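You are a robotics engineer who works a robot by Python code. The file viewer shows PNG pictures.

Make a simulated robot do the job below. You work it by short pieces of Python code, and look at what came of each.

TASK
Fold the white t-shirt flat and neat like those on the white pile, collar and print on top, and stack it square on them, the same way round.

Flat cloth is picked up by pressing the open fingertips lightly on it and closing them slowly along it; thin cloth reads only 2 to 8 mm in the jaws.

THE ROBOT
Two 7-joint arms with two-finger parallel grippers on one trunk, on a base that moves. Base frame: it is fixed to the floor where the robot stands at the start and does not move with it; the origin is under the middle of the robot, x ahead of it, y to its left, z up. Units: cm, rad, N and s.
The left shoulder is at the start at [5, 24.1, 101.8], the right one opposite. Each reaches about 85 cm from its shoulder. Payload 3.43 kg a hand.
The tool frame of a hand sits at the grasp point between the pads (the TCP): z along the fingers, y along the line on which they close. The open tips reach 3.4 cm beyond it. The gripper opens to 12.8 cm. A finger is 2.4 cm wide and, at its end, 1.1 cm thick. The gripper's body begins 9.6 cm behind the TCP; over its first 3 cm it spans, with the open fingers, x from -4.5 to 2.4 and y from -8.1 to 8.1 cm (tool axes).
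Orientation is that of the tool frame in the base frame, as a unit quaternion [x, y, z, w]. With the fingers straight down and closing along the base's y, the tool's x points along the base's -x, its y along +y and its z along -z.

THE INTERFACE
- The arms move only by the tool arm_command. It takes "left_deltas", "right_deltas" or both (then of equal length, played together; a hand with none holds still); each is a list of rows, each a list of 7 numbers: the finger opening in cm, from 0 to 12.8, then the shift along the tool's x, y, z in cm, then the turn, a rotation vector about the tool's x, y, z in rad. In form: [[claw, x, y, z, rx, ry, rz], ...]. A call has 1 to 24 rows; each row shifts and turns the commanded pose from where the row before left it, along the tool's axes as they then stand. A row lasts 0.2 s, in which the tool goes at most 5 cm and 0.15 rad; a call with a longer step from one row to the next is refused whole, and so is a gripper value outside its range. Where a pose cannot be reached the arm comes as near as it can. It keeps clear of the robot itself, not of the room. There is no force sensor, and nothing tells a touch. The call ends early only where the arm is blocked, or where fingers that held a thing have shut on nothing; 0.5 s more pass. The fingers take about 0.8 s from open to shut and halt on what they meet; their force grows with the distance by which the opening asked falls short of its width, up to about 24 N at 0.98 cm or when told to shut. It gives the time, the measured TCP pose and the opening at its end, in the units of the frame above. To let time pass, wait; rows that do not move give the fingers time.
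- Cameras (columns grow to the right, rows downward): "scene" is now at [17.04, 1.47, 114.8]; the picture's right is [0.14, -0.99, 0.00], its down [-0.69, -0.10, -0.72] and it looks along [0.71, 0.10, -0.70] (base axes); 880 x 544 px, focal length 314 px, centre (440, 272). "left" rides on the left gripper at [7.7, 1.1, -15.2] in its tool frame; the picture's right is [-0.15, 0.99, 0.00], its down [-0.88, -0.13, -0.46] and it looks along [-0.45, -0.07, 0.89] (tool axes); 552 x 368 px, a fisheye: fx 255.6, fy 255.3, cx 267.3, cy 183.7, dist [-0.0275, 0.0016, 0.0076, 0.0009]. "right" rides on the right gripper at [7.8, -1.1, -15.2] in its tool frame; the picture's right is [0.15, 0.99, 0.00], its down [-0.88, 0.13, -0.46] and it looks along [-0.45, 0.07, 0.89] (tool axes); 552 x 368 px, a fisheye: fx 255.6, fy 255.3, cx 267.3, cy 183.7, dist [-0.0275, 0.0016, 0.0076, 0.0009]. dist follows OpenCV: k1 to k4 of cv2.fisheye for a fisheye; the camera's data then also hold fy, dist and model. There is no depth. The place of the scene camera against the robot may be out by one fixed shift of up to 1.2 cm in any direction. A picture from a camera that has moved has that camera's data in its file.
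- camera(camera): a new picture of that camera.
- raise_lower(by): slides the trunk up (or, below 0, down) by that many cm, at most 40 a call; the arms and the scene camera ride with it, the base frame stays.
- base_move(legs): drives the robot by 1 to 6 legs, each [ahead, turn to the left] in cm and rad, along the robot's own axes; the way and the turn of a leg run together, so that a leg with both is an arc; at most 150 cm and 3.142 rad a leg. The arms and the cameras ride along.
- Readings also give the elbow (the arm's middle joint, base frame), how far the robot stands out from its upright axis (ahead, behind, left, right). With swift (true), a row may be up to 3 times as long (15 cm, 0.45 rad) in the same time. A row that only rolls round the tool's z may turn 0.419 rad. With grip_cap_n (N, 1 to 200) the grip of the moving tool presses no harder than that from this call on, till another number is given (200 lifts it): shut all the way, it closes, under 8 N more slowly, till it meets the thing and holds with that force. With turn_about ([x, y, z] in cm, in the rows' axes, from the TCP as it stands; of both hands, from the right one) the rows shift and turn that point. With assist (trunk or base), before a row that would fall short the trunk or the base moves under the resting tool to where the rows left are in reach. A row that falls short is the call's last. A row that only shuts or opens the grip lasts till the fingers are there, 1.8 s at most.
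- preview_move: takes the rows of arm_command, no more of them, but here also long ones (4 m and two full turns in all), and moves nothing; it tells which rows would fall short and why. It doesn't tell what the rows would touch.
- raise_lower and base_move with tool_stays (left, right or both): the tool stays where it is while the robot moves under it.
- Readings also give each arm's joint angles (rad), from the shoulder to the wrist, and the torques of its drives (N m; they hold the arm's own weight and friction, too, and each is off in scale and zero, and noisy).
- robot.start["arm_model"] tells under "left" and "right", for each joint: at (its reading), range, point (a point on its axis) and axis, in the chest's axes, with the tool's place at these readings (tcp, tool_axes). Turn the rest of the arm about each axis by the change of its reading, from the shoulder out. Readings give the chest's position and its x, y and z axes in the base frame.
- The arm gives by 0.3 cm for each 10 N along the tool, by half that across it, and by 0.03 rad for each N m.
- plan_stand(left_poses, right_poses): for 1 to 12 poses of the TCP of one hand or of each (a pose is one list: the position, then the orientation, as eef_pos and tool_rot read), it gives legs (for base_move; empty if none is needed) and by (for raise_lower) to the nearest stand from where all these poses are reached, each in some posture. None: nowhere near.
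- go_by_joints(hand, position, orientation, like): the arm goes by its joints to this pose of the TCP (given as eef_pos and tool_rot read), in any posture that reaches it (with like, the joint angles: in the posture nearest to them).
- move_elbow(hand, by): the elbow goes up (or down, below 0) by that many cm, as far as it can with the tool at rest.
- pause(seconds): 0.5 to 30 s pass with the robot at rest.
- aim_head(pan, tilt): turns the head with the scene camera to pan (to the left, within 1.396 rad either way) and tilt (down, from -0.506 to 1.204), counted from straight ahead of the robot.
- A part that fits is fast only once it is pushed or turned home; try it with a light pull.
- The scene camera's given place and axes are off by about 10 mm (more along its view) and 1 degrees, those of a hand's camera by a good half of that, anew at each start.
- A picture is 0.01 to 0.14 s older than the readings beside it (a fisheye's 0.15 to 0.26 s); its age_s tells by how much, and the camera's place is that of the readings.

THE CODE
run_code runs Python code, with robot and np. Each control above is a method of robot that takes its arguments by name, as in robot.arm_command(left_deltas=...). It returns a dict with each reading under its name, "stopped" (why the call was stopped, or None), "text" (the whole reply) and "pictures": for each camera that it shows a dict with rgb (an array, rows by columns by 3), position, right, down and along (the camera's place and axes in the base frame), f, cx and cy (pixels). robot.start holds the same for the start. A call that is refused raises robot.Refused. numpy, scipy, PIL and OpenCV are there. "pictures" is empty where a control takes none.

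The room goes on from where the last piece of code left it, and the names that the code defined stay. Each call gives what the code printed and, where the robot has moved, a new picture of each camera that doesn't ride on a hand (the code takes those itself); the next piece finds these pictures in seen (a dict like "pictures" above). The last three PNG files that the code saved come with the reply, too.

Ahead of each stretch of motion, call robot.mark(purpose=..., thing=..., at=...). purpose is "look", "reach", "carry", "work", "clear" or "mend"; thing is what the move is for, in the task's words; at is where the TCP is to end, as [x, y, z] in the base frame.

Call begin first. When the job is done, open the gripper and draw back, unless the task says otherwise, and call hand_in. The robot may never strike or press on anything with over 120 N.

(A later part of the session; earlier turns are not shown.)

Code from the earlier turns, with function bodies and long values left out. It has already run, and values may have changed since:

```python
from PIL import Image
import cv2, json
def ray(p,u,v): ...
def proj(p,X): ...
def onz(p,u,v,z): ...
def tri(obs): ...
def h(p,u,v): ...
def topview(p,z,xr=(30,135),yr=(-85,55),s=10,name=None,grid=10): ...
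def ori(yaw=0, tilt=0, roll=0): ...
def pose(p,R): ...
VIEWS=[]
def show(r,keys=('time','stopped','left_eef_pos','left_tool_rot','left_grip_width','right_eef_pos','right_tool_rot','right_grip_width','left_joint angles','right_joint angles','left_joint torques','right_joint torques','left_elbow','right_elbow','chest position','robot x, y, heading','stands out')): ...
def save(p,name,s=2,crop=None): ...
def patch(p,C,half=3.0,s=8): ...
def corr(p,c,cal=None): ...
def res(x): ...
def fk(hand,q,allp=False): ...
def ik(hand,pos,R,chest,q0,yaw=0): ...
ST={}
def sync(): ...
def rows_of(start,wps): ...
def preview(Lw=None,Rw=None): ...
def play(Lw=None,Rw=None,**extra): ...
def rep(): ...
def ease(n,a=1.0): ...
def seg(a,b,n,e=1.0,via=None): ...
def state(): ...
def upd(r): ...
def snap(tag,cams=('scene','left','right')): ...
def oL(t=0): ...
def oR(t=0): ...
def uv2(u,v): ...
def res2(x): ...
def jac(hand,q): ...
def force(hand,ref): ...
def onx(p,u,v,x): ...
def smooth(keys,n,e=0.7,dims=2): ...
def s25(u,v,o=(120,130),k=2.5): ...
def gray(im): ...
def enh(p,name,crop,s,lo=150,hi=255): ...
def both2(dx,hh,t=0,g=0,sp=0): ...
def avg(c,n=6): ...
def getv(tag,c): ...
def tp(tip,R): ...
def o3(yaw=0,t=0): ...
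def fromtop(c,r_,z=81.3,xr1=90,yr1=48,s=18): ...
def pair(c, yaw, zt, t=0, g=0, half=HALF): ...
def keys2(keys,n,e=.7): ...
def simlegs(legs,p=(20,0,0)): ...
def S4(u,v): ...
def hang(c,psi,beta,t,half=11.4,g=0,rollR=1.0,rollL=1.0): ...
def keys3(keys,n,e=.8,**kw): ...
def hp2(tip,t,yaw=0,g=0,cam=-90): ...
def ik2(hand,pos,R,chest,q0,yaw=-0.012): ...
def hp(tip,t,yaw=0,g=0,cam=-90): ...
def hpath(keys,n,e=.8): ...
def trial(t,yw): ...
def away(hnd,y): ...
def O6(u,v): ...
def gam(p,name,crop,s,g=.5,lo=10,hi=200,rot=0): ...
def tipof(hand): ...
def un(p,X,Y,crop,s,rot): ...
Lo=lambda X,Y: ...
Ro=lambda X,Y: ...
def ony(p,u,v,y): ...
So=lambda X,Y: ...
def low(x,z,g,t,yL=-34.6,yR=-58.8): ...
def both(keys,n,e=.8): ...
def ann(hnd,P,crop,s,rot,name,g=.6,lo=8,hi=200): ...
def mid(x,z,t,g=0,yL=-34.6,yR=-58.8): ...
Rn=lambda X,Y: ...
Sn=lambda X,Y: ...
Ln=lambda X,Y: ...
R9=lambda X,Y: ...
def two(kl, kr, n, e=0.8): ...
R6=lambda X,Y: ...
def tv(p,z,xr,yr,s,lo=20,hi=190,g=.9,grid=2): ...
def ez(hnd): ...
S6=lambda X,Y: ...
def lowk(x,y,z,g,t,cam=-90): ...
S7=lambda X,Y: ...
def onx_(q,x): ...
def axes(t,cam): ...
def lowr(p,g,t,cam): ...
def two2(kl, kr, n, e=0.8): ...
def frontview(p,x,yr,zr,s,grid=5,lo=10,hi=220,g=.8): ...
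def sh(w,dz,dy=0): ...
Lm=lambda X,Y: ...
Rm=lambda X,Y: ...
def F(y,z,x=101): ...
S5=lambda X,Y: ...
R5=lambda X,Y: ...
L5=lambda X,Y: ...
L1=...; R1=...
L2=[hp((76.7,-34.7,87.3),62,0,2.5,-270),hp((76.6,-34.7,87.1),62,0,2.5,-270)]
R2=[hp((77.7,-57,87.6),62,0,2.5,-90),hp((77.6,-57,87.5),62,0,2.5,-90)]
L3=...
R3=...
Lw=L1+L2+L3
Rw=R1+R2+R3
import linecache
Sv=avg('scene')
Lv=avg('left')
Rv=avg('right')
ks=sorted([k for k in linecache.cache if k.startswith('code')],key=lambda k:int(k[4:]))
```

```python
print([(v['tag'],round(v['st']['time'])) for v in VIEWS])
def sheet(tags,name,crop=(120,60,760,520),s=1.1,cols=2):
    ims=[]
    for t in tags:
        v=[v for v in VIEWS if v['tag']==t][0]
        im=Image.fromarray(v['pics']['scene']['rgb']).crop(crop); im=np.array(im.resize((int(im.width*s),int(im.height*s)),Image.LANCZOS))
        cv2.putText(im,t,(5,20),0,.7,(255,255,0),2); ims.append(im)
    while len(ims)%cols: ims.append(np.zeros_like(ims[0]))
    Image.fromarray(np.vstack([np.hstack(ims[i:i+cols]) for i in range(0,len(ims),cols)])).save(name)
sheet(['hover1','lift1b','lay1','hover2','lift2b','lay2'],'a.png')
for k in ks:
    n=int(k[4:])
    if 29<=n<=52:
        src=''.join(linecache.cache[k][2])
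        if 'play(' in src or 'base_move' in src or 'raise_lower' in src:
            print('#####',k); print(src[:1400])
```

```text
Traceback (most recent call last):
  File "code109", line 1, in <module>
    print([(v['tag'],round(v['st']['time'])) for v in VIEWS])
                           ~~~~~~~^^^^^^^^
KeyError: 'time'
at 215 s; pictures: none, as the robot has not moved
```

```python
print([(v['tag'],round(v['st'].get('time',0))) for v in VIEWS])
def sheet(tags,name,crop=(120,60,760,520),s=1.1,cols=2):
    ims=[]
    for t in tags:
        v=[v for v in VIEWS if v['tag']==t][0]
        if 'scene' not in v['pics']: continue
        im=Image.fromarray(v['pics']['scene']['rgb']).crop(crop); im=np.array(im.resize((int(im.width*s),int(im.height*s)),Image.LANCZOS))
        cv2.putText(im,t,(5,20),0,.7,(255,255,0),2); ims.append(im)
    while len(ims)%cols: ims.append(np.zeros_like(ims[0]))
    Image.fromarray(np.vstack([np.hstack(ims[i:i+cols]) for i in range(0,len(ims),cols)])).save(name)
sheet(['hover1','lift1b','lay1','hover2','lift2b','lay2'],'a.png')
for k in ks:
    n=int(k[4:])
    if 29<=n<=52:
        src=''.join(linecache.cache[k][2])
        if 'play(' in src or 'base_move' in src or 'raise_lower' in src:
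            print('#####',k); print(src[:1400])
```

```text
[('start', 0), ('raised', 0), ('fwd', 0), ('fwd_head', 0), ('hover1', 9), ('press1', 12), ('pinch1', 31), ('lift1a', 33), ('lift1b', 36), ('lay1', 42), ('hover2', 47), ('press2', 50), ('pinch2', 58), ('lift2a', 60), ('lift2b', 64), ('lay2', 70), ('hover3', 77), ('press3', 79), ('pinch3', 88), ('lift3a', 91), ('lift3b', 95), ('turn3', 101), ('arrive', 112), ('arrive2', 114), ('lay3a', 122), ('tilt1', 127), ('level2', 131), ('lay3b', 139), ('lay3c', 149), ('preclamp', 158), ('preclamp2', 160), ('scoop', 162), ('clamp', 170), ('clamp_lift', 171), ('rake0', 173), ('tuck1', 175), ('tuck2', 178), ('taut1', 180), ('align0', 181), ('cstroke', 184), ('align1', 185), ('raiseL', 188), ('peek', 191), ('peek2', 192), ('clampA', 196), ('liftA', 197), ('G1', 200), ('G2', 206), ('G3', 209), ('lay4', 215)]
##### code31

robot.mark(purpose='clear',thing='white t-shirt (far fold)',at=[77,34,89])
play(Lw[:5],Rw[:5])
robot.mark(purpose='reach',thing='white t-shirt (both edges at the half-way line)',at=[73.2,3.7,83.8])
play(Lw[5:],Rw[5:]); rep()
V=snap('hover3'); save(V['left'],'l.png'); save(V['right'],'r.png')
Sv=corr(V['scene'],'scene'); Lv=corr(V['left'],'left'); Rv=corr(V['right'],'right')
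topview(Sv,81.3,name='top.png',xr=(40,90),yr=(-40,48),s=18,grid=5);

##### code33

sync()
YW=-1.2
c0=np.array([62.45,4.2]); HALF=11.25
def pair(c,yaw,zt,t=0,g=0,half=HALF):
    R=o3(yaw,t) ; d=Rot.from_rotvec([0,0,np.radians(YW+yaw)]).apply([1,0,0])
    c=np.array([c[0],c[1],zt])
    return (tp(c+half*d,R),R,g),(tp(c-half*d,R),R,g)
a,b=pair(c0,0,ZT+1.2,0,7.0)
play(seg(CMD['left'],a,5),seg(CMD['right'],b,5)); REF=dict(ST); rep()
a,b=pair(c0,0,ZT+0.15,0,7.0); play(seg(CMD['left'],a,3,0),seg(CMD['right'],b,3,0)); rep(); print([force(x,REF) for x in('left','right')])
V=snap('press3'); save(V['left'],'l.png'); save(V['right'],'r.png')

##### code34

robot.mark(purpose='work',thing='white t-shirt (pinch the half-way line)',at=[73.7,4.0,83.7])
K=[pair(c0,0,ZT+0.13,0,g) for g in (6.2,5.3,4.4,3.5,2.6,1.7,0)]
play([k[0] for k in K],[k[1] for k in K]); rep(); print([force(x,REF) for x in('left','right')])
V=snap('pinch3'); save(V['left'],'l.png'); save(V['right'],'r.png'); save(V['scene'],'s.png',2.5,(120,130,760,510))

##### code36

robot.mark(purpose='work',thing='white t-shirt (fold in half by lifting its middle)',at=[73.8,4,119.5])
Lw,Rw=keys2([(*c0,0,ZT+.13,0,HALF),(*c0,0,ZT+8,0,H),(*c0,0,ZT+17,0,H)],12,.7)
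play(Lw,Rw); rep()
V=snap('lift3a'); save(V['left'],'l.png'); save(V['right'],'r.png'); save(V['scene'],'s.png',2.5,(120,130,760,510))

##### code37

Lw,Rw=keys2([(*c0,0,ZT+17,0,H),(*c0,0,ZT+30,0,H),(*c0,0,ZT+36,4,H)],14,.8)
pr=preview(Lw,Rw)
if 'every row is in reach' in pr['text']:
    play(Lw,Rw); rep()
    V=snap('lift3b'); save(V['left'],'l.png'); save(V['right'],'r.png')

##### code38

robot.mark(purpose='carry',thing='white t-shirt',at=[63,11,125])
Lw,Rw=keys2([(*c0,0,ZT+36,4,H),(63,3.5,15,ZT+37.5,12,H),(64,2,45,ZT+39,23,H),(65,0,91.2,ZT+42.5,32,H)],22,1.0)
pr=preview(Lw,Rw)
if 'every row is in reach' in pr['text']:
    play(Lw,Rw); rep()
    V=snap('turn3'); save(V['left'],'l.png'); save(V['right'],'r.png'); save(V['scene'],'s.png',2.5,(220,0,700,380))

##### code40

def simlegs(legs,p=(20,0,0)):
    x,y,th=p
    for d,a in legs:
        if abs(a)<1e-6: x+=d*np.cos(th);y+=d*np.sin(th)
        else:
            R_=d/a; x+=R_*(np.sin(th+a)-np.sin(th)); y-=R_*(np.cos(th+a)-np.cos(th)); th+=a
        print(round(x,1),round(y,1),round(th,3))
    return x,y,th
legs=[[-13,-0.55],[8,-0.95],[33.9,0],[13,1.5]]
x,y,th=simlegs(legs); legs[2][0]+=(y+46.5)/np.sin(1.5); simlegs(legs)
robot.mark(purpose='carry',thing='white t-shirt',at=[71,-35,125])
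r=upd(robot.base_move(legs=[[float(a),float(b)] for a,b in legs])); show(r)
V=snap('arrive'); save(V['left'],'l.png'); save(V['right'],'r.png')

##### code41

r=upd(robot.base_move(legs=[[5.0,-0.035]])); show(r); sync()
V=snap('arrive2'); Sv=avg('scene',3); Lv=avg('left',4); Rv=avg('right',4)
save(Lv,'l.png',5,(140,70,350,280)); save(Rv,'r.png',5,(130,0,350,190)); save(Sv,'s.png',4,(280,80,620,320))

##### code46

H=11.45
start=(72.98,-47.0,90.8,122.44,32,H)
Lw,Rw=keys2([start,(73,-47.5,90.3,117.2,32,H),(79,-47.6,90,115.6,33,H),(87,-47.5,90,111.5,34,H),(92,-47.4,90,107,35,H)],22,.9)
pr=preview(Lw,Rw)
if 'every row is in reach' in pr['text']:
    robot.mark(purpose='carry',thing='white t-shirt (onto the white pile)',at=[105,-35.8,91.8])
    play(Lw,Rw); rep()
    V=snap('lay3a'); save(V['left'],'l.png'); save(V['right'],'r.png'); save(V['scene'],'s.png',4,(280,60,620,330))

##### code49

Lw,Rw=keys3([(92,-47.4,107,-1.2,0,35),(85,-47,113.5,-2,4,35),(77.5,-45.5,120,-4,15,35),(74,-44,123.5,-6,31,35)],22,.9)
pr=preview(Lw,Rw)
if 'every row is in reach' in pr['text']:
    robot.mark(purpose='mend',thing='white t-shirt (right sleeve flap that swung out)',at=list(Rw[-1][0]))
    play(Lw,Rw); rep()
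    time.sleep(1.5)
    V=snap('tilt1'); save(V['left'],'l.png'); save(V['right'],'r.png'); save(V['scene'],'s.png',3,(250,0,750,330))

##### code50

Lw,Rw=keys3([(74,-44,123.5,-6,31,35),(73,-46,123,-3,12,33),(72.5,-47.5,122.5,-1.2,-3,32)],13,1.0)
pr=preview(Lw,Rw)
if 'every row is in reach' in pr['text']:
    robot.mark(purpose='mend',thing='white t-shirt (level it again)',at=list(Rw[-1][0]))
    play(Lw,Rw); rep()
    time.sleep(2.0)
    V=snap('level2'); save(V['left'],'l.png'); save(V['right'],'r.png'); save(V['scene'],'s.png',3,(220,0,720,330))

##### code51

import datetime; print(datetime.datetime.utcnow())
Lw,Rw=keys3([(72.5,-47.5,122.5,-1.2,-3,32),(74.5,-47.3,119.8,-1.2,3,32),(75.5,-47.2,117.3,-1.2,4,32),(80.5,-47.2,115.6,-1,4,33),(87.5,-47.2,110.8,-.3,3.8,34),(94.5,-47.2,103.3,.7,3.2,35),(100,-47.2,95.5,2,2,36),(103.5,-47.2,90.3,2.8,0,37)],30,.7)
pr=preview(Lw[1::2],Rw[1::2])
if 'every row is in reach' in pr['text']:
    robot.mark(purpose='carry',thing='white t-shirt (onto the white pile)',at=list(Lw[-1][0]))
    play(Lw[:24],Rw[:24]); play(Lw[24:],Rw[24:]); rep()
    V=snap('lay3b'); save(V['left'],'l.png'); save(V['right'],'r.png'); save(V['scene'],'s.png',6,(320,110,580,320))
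at 215 s; pictures: a.png
```

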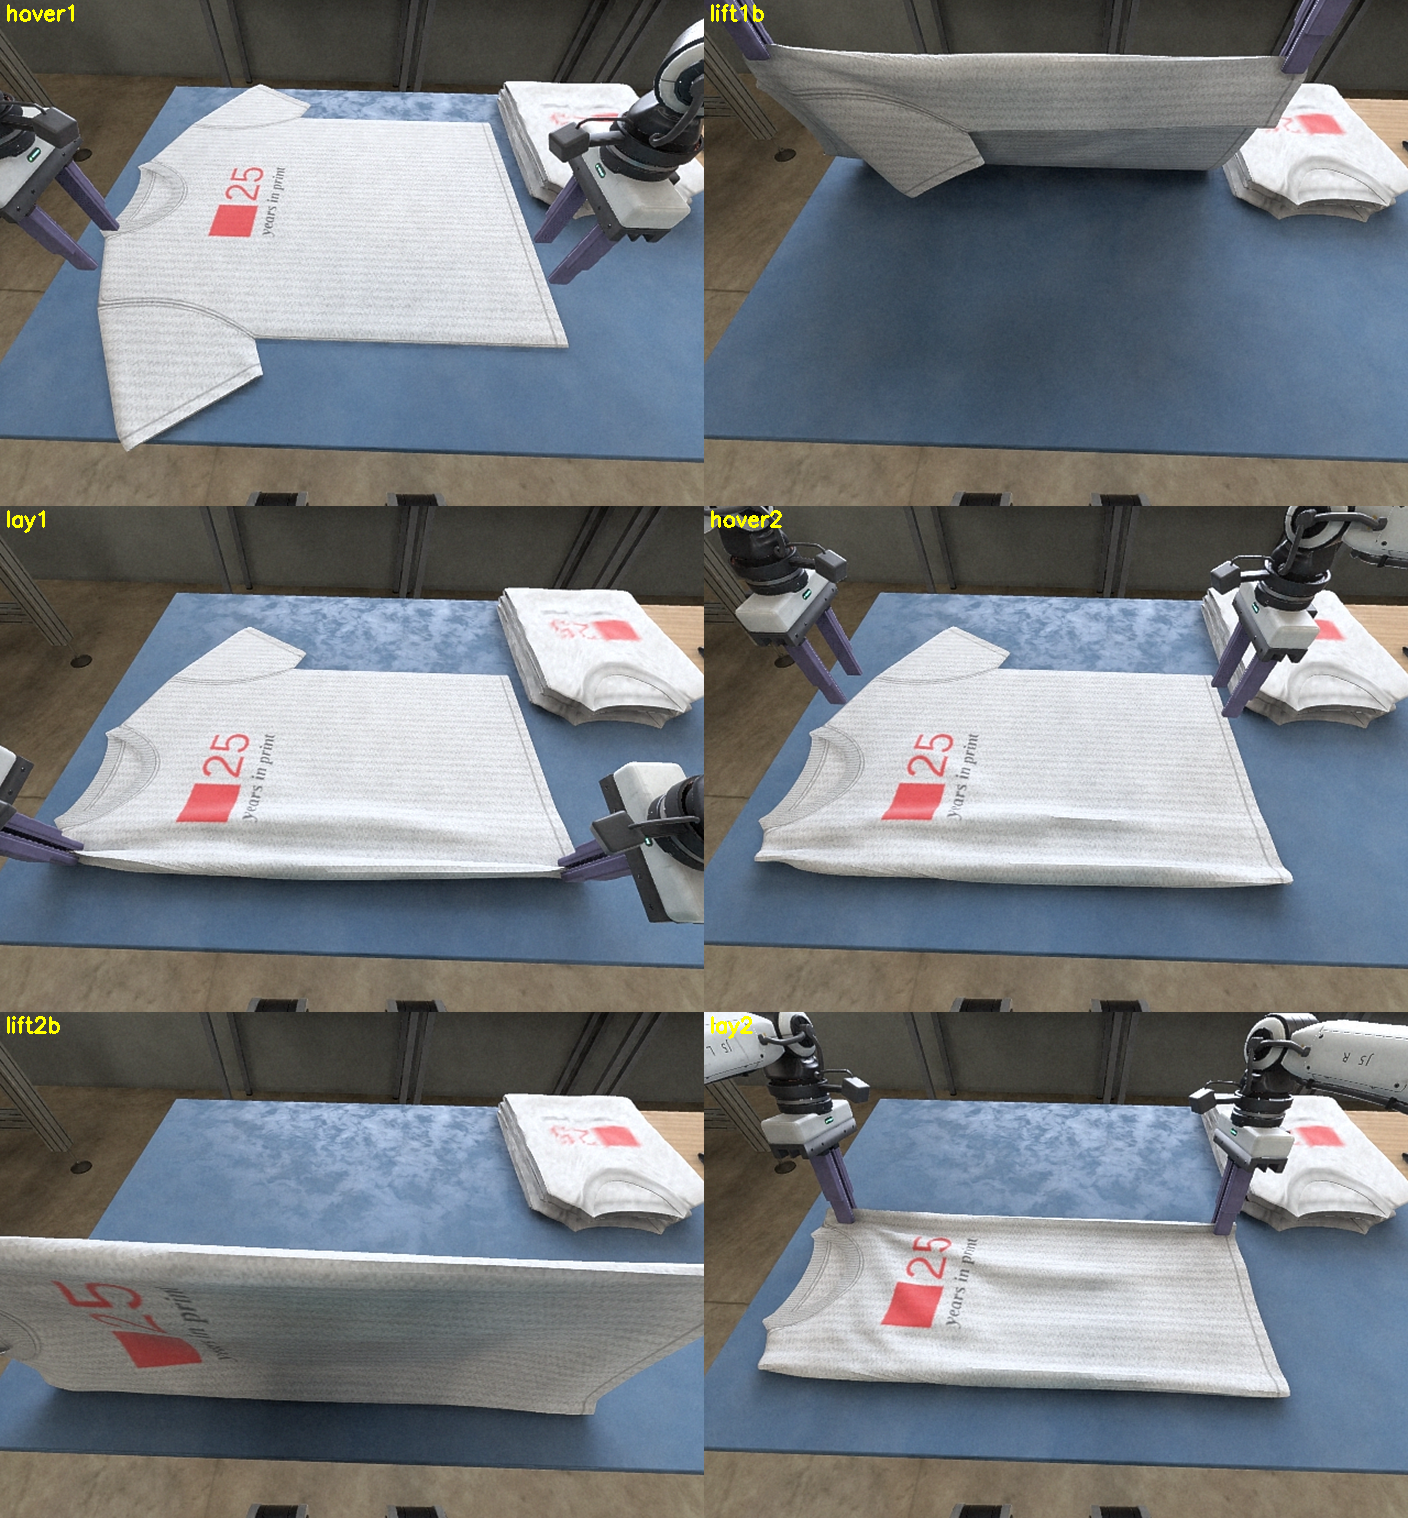

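```python
sheet(['hover3','pinch3','lift3a','lift3b','turn3','arrive2'],'a.png',crop=(150,0,730,480),s=1.2)
sheet(['lay3a','tilt1','level2','lay3b','lay3c','preclamp'],'b.png',crop=(230,20,650,340),s=1.7)
def hsheet(tags,name,s=1.3):
    rows=[]
    for t in tags:
        v=[v for v in VIEWS if v['tag']==t][0]
        ims=[]
        for c in('left','right'):
            a=(np.clip(v['pics'][c]['rgb']/235.,0,1)**.8*255).astype(np.uint8)
            im=np.array(Image.fromarray(a).resize((int(552*s),int(368*s)),Image.LANCZOS)); cv2.putText(im,t+' '+c,(5,20),0,.7,(255,255,0),2); ims.append(im)
        rows.append(np.hstack(ims))
    Image.fromarray(np.vstack(rows)).save(name)
hsheet(['lift3a','lift3b','turn3'],'c.png')
```

```text
at 215 s; pictures: a.png, b.png, c.png
```

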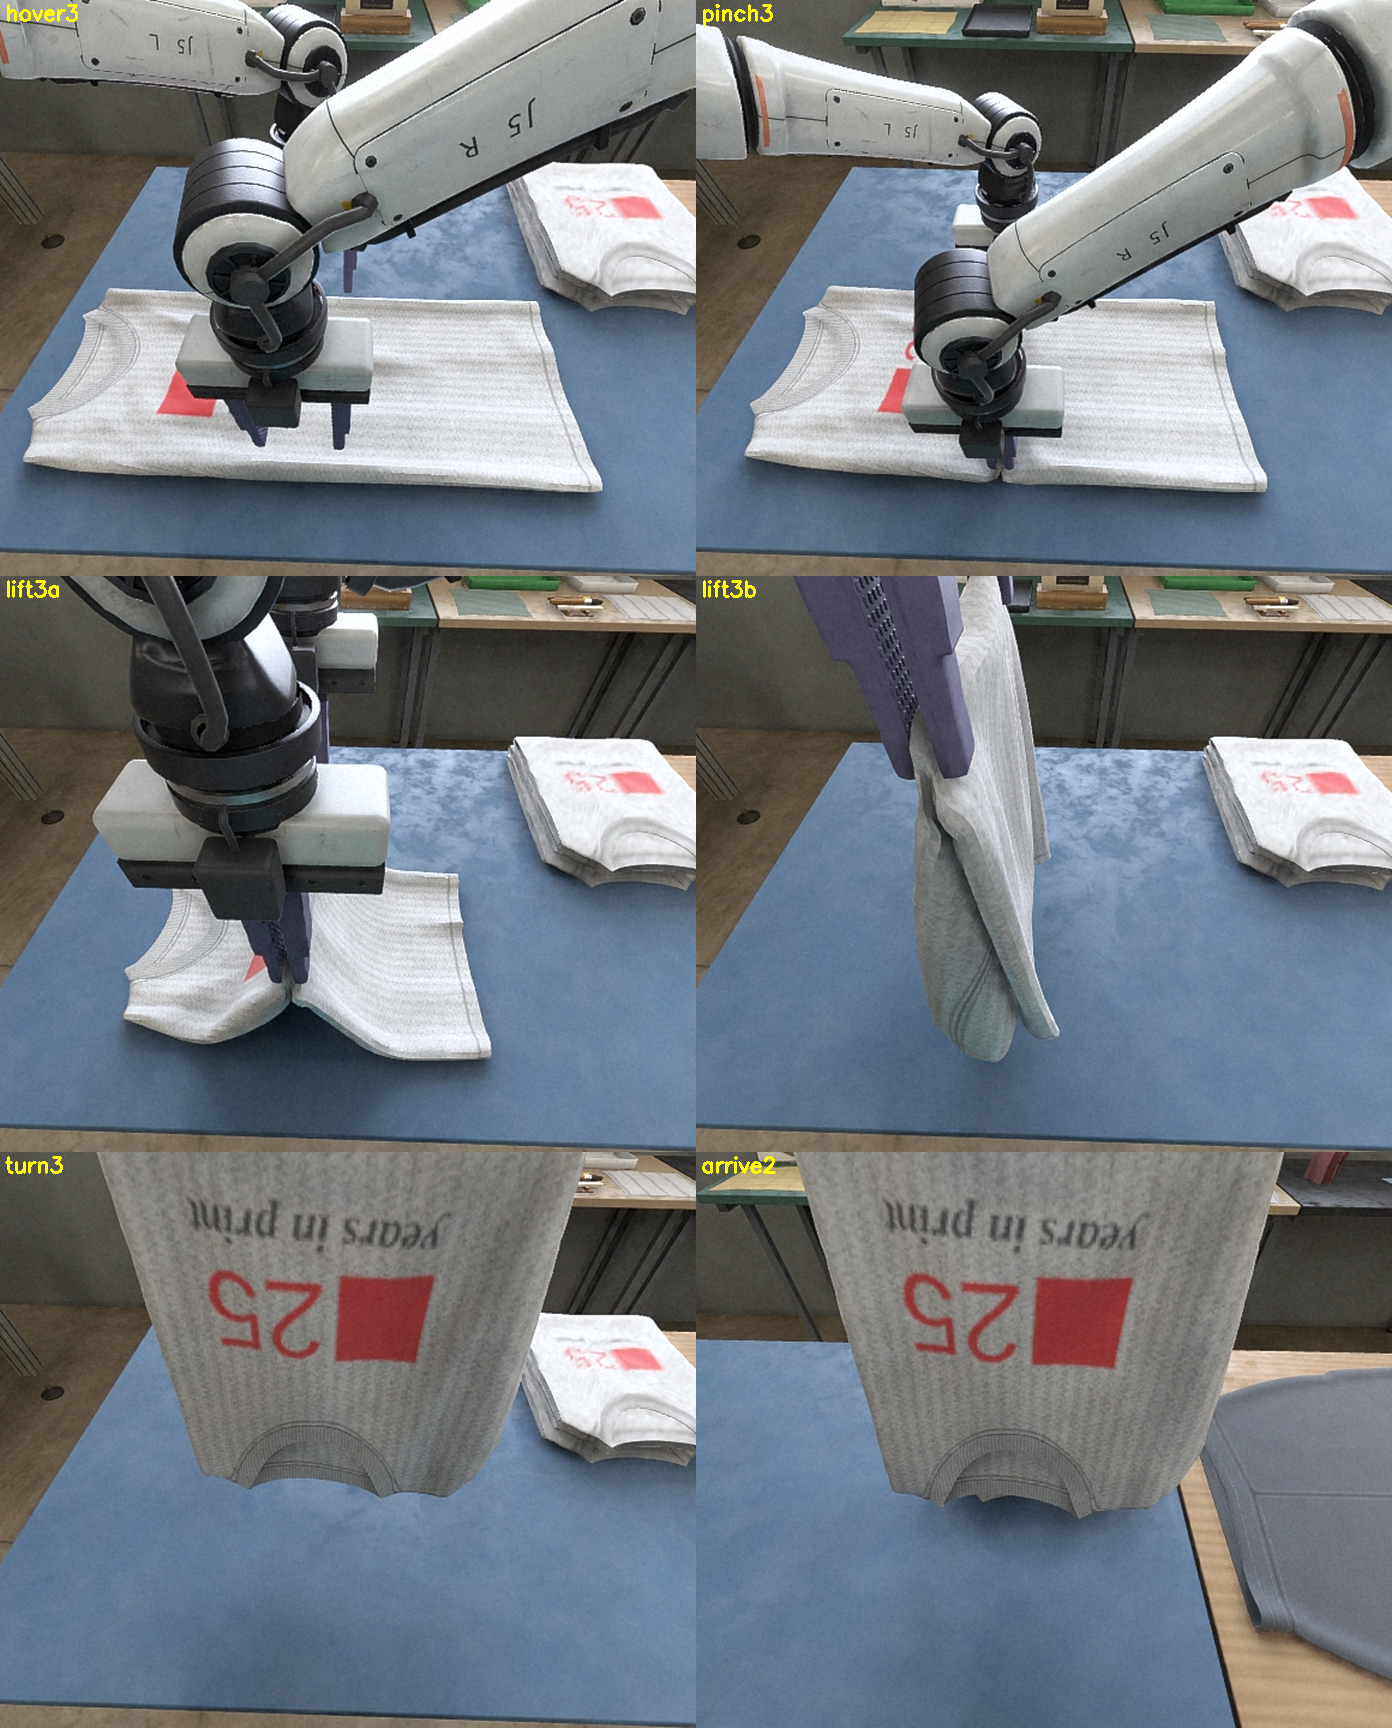

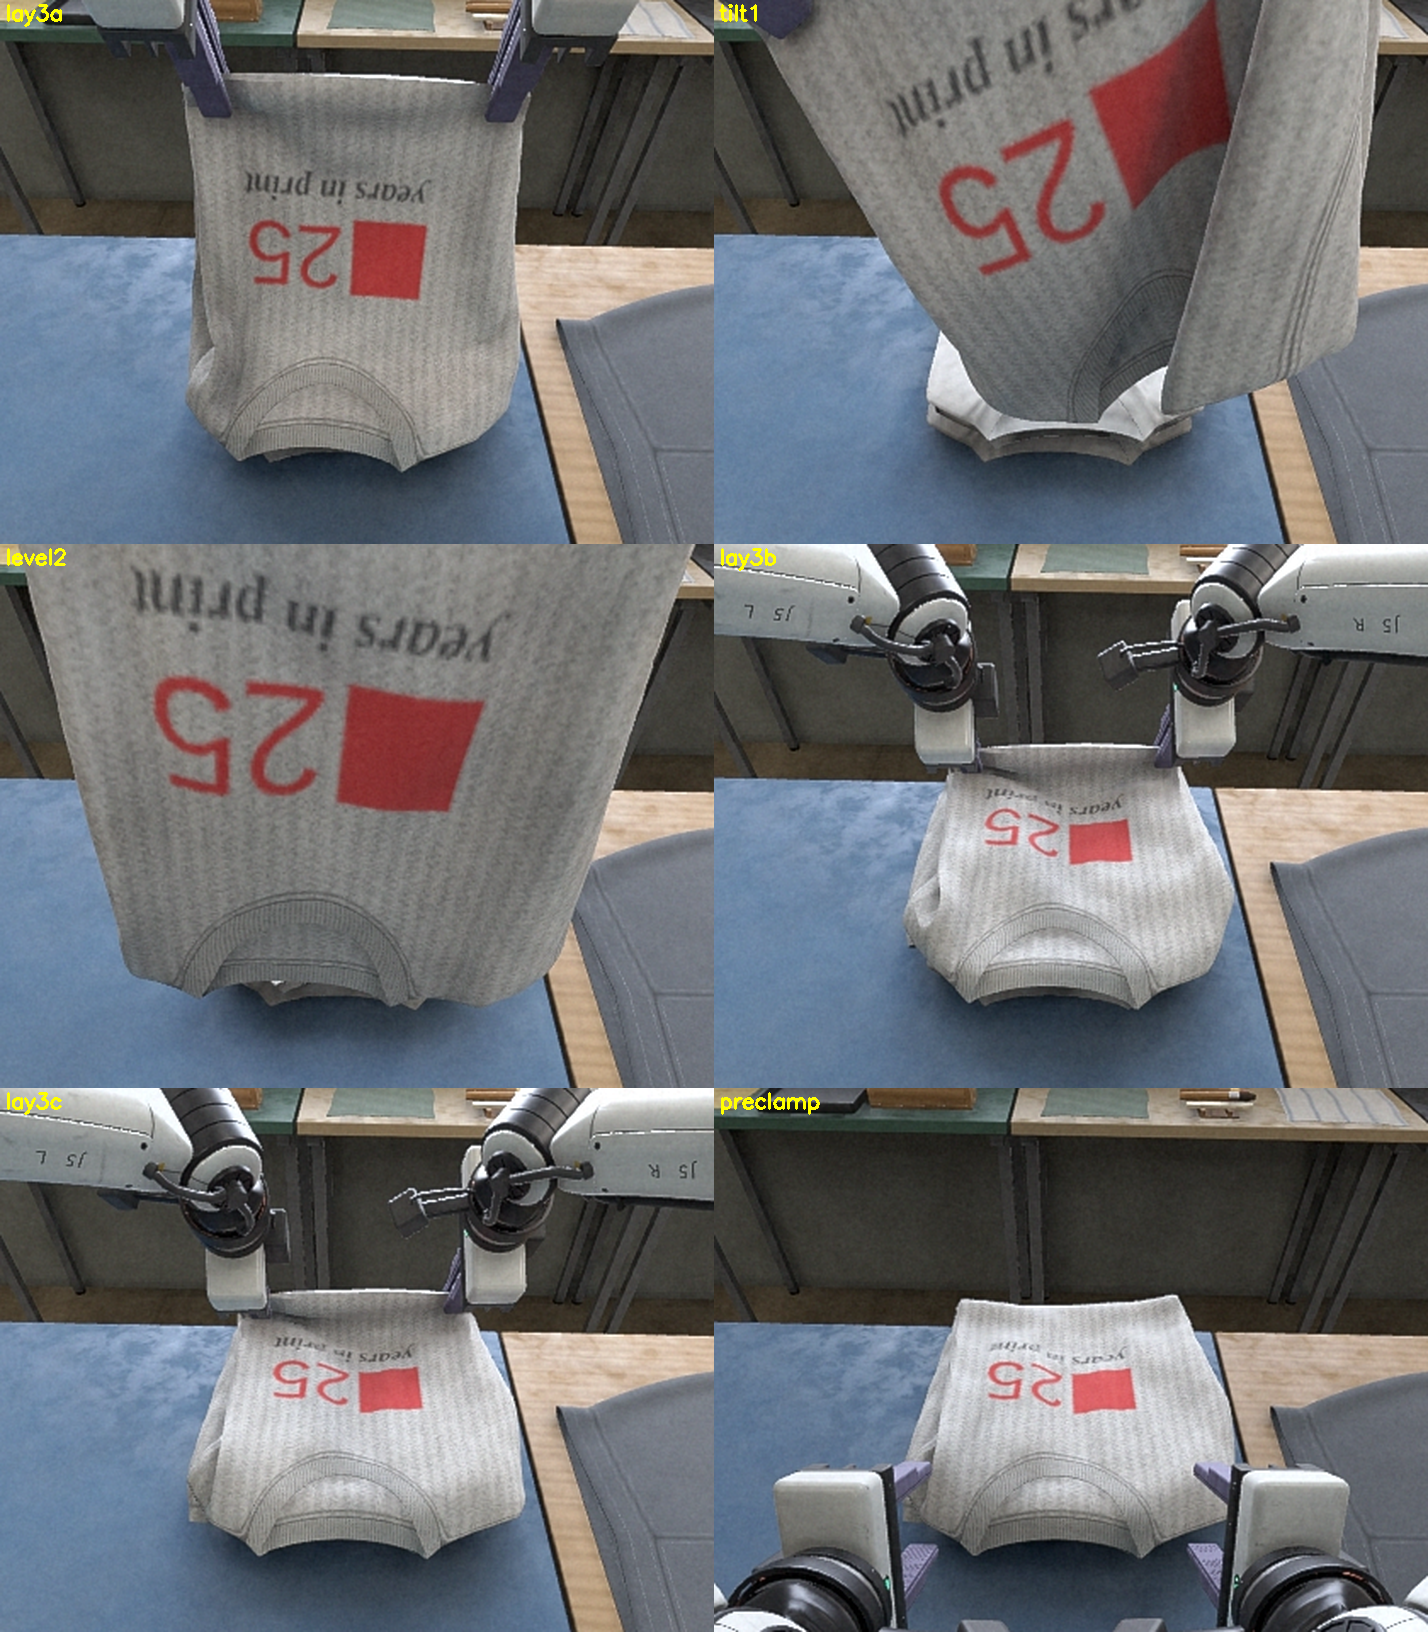

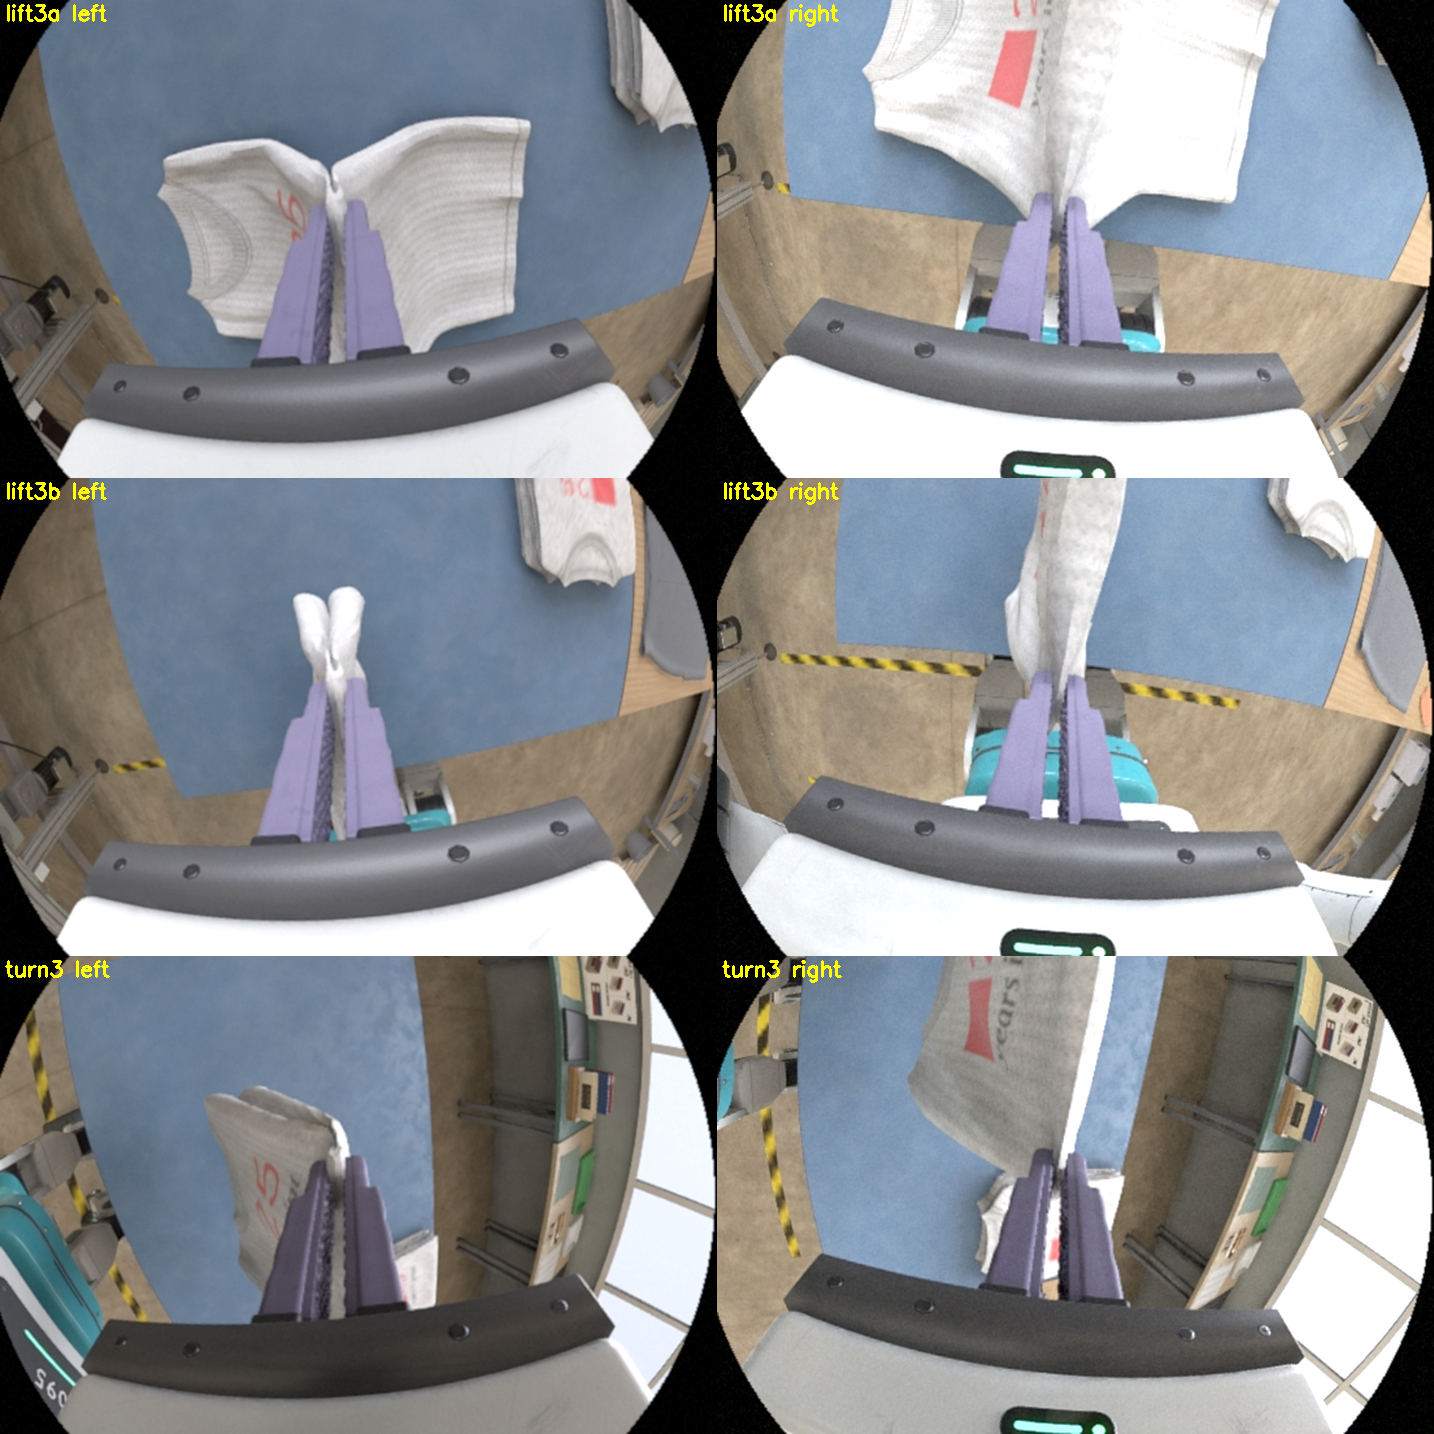

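```python
am=robot.start['arm_model']
for hnd in('left','right'):
    j=am[hnd]; 
    print(hnd,[ (np.round(x['range'],2).tolist()) for x in j['joints']] if 'joints' in j else j.keys())
for t in ['hover1','lift1b','lay1','hover3','lift3b','turn3','lay3b','preclamp']:
    v=[v for v in VIEWS if v['tag']==t][0]['st']; print(t,v['left_joint angles'],v['right_joint angles'],v['chest position'])
print(tipof('left'),tipof('right'))
print({k:v for k,v in ST.items() if 'stand' in k or 'out' in k or 'base' in k or 'head' in k})
```

```text
left dict_keys(['at', 'range', 'point', 'axis', 'slides', 'tcp', 'tool_axes'])
right dict_keys(['at', 'range', 'point', 'axis', 'slides', 'tcp', 'tool_axes'])
hover1 [1.993, 1.087, -2.178, 1.815, -1.436, 1.307, -0.937] [2.0, 0.942, -2.183, 1.927, -1.422, 1.248, -0.667] [19.99, -0.01, 114.64]
lift1b [2.026, 0.592, -1.92, 0.848, -1.237, 1.751, -1.372] [2.059, 0.539, -1.927, 1.026, -1.171, 1.714, -1.11] [19.98, -0.01, 114.74]
lay1 [1.918, 1.588, -2.203, 2.375, -1.878, 1.297, -0.757] [1.791, 1.326, -2.126, 2.494, -1.937, 1.278, -0.335] [19.99, -0.01, 114.79]
hover3 [1.831, 0.145, -2.026, 1.23, -1.171, 1.283, 0.937] [1.998, 0.003, -1.953, 1.894, -1.253, 1.103, 1.756] [19.98, -0.01, 114.8]
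lift3b [2.176, -0.01, -1.826, 0.628, -0.946, 1.871, 0.656] [2.372, 0.016, -1.545, 1.401, -0.784, 1.794, 1.478] [19.98, -0.01, 114.7]
turn3 [2.758, 0.508, -1.967, 1.759, -1.044, 1.428, 2.67] [2.431, 0.548, -1.557, 1.751, -1.283, 1.689, -0.347] [19.99, -0.02, 114.68]
lay3b [1.806, 0.173, -2.178, 1.021, -1.642, 0.824, 2.632] [1.731, 0.185, -2.054, 0.918, -1.625, 0.815, -0.756] [27.86, -46.55, 114.59]
preclamp [2.056, 0.241, -2.407, 2.508, -2.581, 1.489, 0.962] [1.941, 0.349, -2.302, 2.494, -2.627, 1.548, 0.798] [27.87, -46.54, 114.63]
[ 80.2 -34.9  88.8] [ 80.4 -57.2  88.8]
{'robot x, y, heading': [27.61, -46.4, -0.014], 'stands out': [53.0, 28.0, 41.0, 40.0], 'head pan, tilt': [-0.002, 0.548], "left joints allow a turn about the tool's z of": [4.014, -2.269], "right joints allow a turn about the tool's z of": [2.269, -4.014]}
at 215 s; pictures: none, as the robot has not moved
```

```python
kl=[(80.2,-34.9,88.8,63,0),(78.6,-34.9,88.2,61,0),(77.2,-34.9,87.2,59,0)]
kr=[(80.4,-57.2,88.8,63,0),(78.8,-57.2,88.2,61,0),(77.2,-57.2,87.2,59,0)]
Lw,Rw=two(kl,kr,6,.9)
L2,R2=two([(77.2,-34.9,87.2,59,1.0),(77.0,-34.9,86.6,59,3.2),(76.6,-34.9,85.9,59,5.0)],[(77.2,-57.2,87.2,59,1.0),(77.0,-57.2,86.6,59,3.2),(76.6,-57.2,85.9,59,5.0)],5,.5)
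pr=preview(Lw+L2,Rw+R2)
if 'every row is in reach' in pr['text']:
    robot.mark(purpose='mend',thing='white t-shirt (free its front edge to unfold it again)',at=[float(v) for v in L2[-1][0]])
    play(Lw+L2,Rw+R2); rep()
    V=snap('rel4'); Lv=avg('left',4);Rv=avg('right',4)
    gam(Lv,'l.png',(130,0,420,290),3.6,g=.7,lo=5,hi=235,rot=-90); gam(Rv,'r.png',(130,0,420,290),3.6,g=.7,lo=5,hi=245,rot=90); save(V['scene'],'s.png',4,(290,250,590,480))
```

```text
every row is in reach
left pos [ 73.65 -34.89  87.7 ] err [-0.04  0.01  0.05] roterr(deg) [ 0.15  0.28 -0.1 ] grip 5.06
   q [1.754, 0.363, -2.379, 2.321, -2.862, 1.569, 0.78] tau [12.15, 0.32, 3.31, 0.57, -0.71, 0.54, 0.02] elbow [62.6, -13.2, 118.7]
right pos [ 73.68 -57.28  87.72] err [-0.01 -0.08  0.07] roterr(deg) [-0.19 -0.04  0.17] grip 5.04
   q [1.702, 0.346, -2.309, 2.285, -2.864, 1.578, 0.714] tau [9.62, -0.78, 4.85, 1.08, -0.5, 0.59, -0.15] elbow [62.0, -80.3, 117.3]
t 217.3 chest [27.86, -46.55, 114.77]
at 217 s; pictures: scene, l.png, r.png, s.png
```

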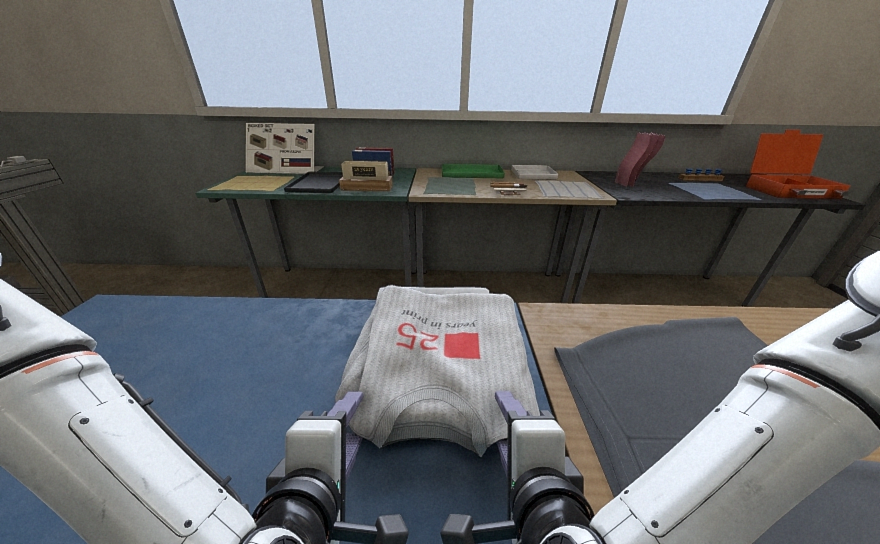

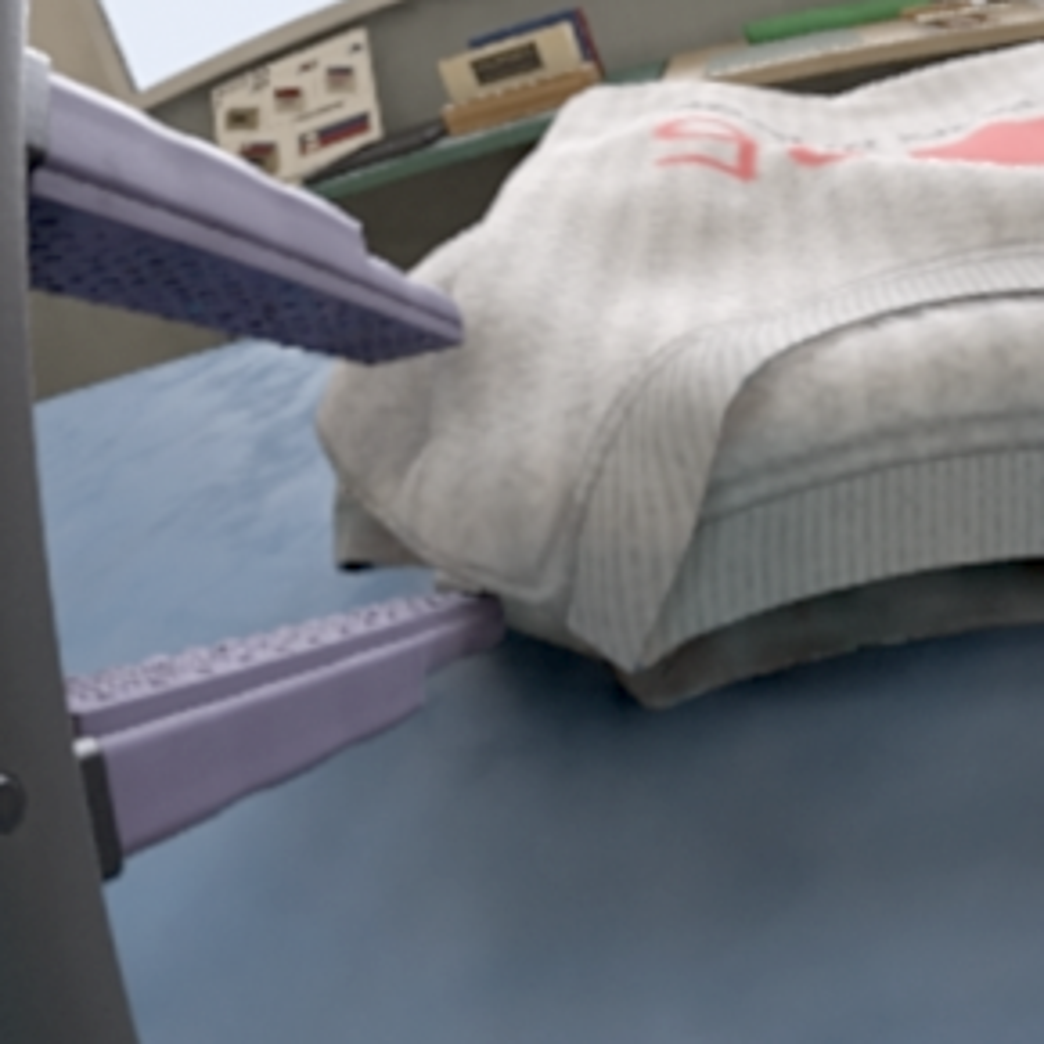

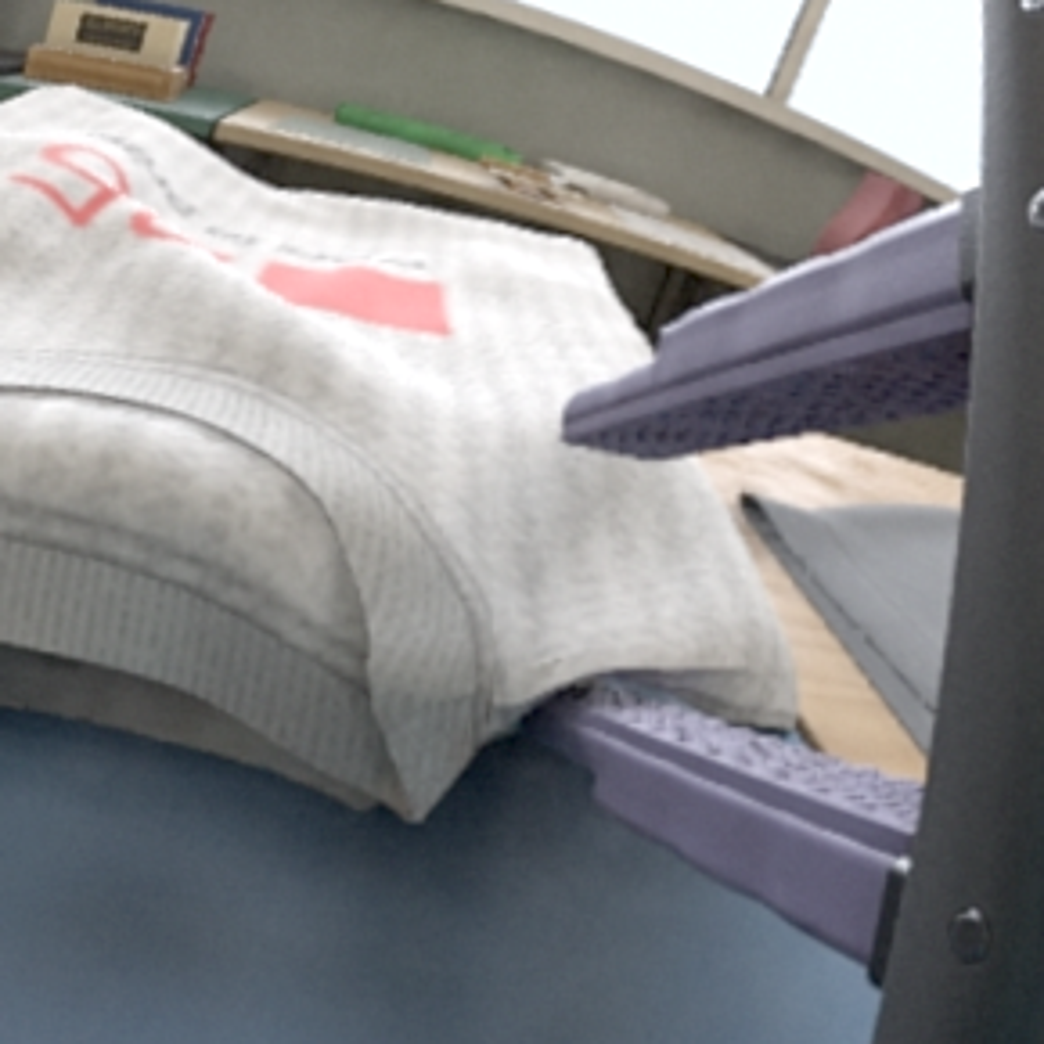

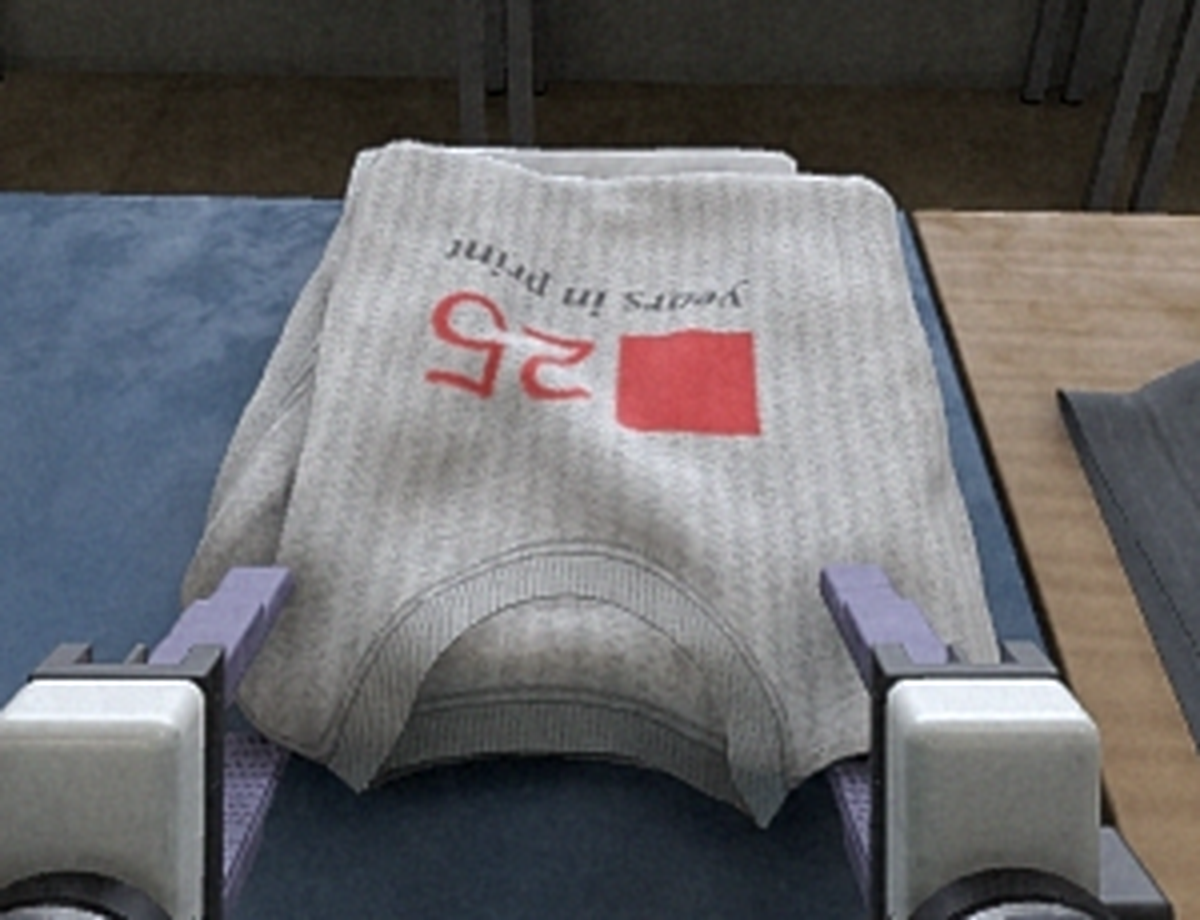

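```python
Sv=avg('scene',4)
cL=(130,0,420,290)
def Lp(X,Y): return un(Lv,X,Y,cL,3.6,-90)
def Rp(X,Y): return un(Rv,X,Y,cL,3.6,90)
def Sp(X,Y): return (Sv,X/4+290-.5,Y/4+250-.5)
print('Lcollar tip',tri([Lp(635,670),Sp(360,793)]))
print('L collar seam',tri([Lp(568,625),Sp(325,758)]))
print('R collar tip',tri([Rp(415,822),Sp(765,828)]))
gam(Lv,'l.png',(230,130,340,240),9.5,g=.6,lo=5,hi=235,rot=-90); gam(Rv,'r.png',(0,0,552,368),2.6,g=.7,lo=5,hi=245,rot=90); gam(Lv,'l2.png',(0,0,552,368),2.6,g=.7,lo=5,hi=245,rot=-90)
```

```text
Lcollar tip (array([ 73.58, -38.81,  82.51]), [0.06, 0.06])
L collar seam (array([ 74.68, -37.35,  82.93]), [0.06, 0.06])
R collar tip (array([ 72.53, -53.84,  82.03]), [0.06, 0.06])
at 217 s; pictures: l.png, r.png, l2.png
```

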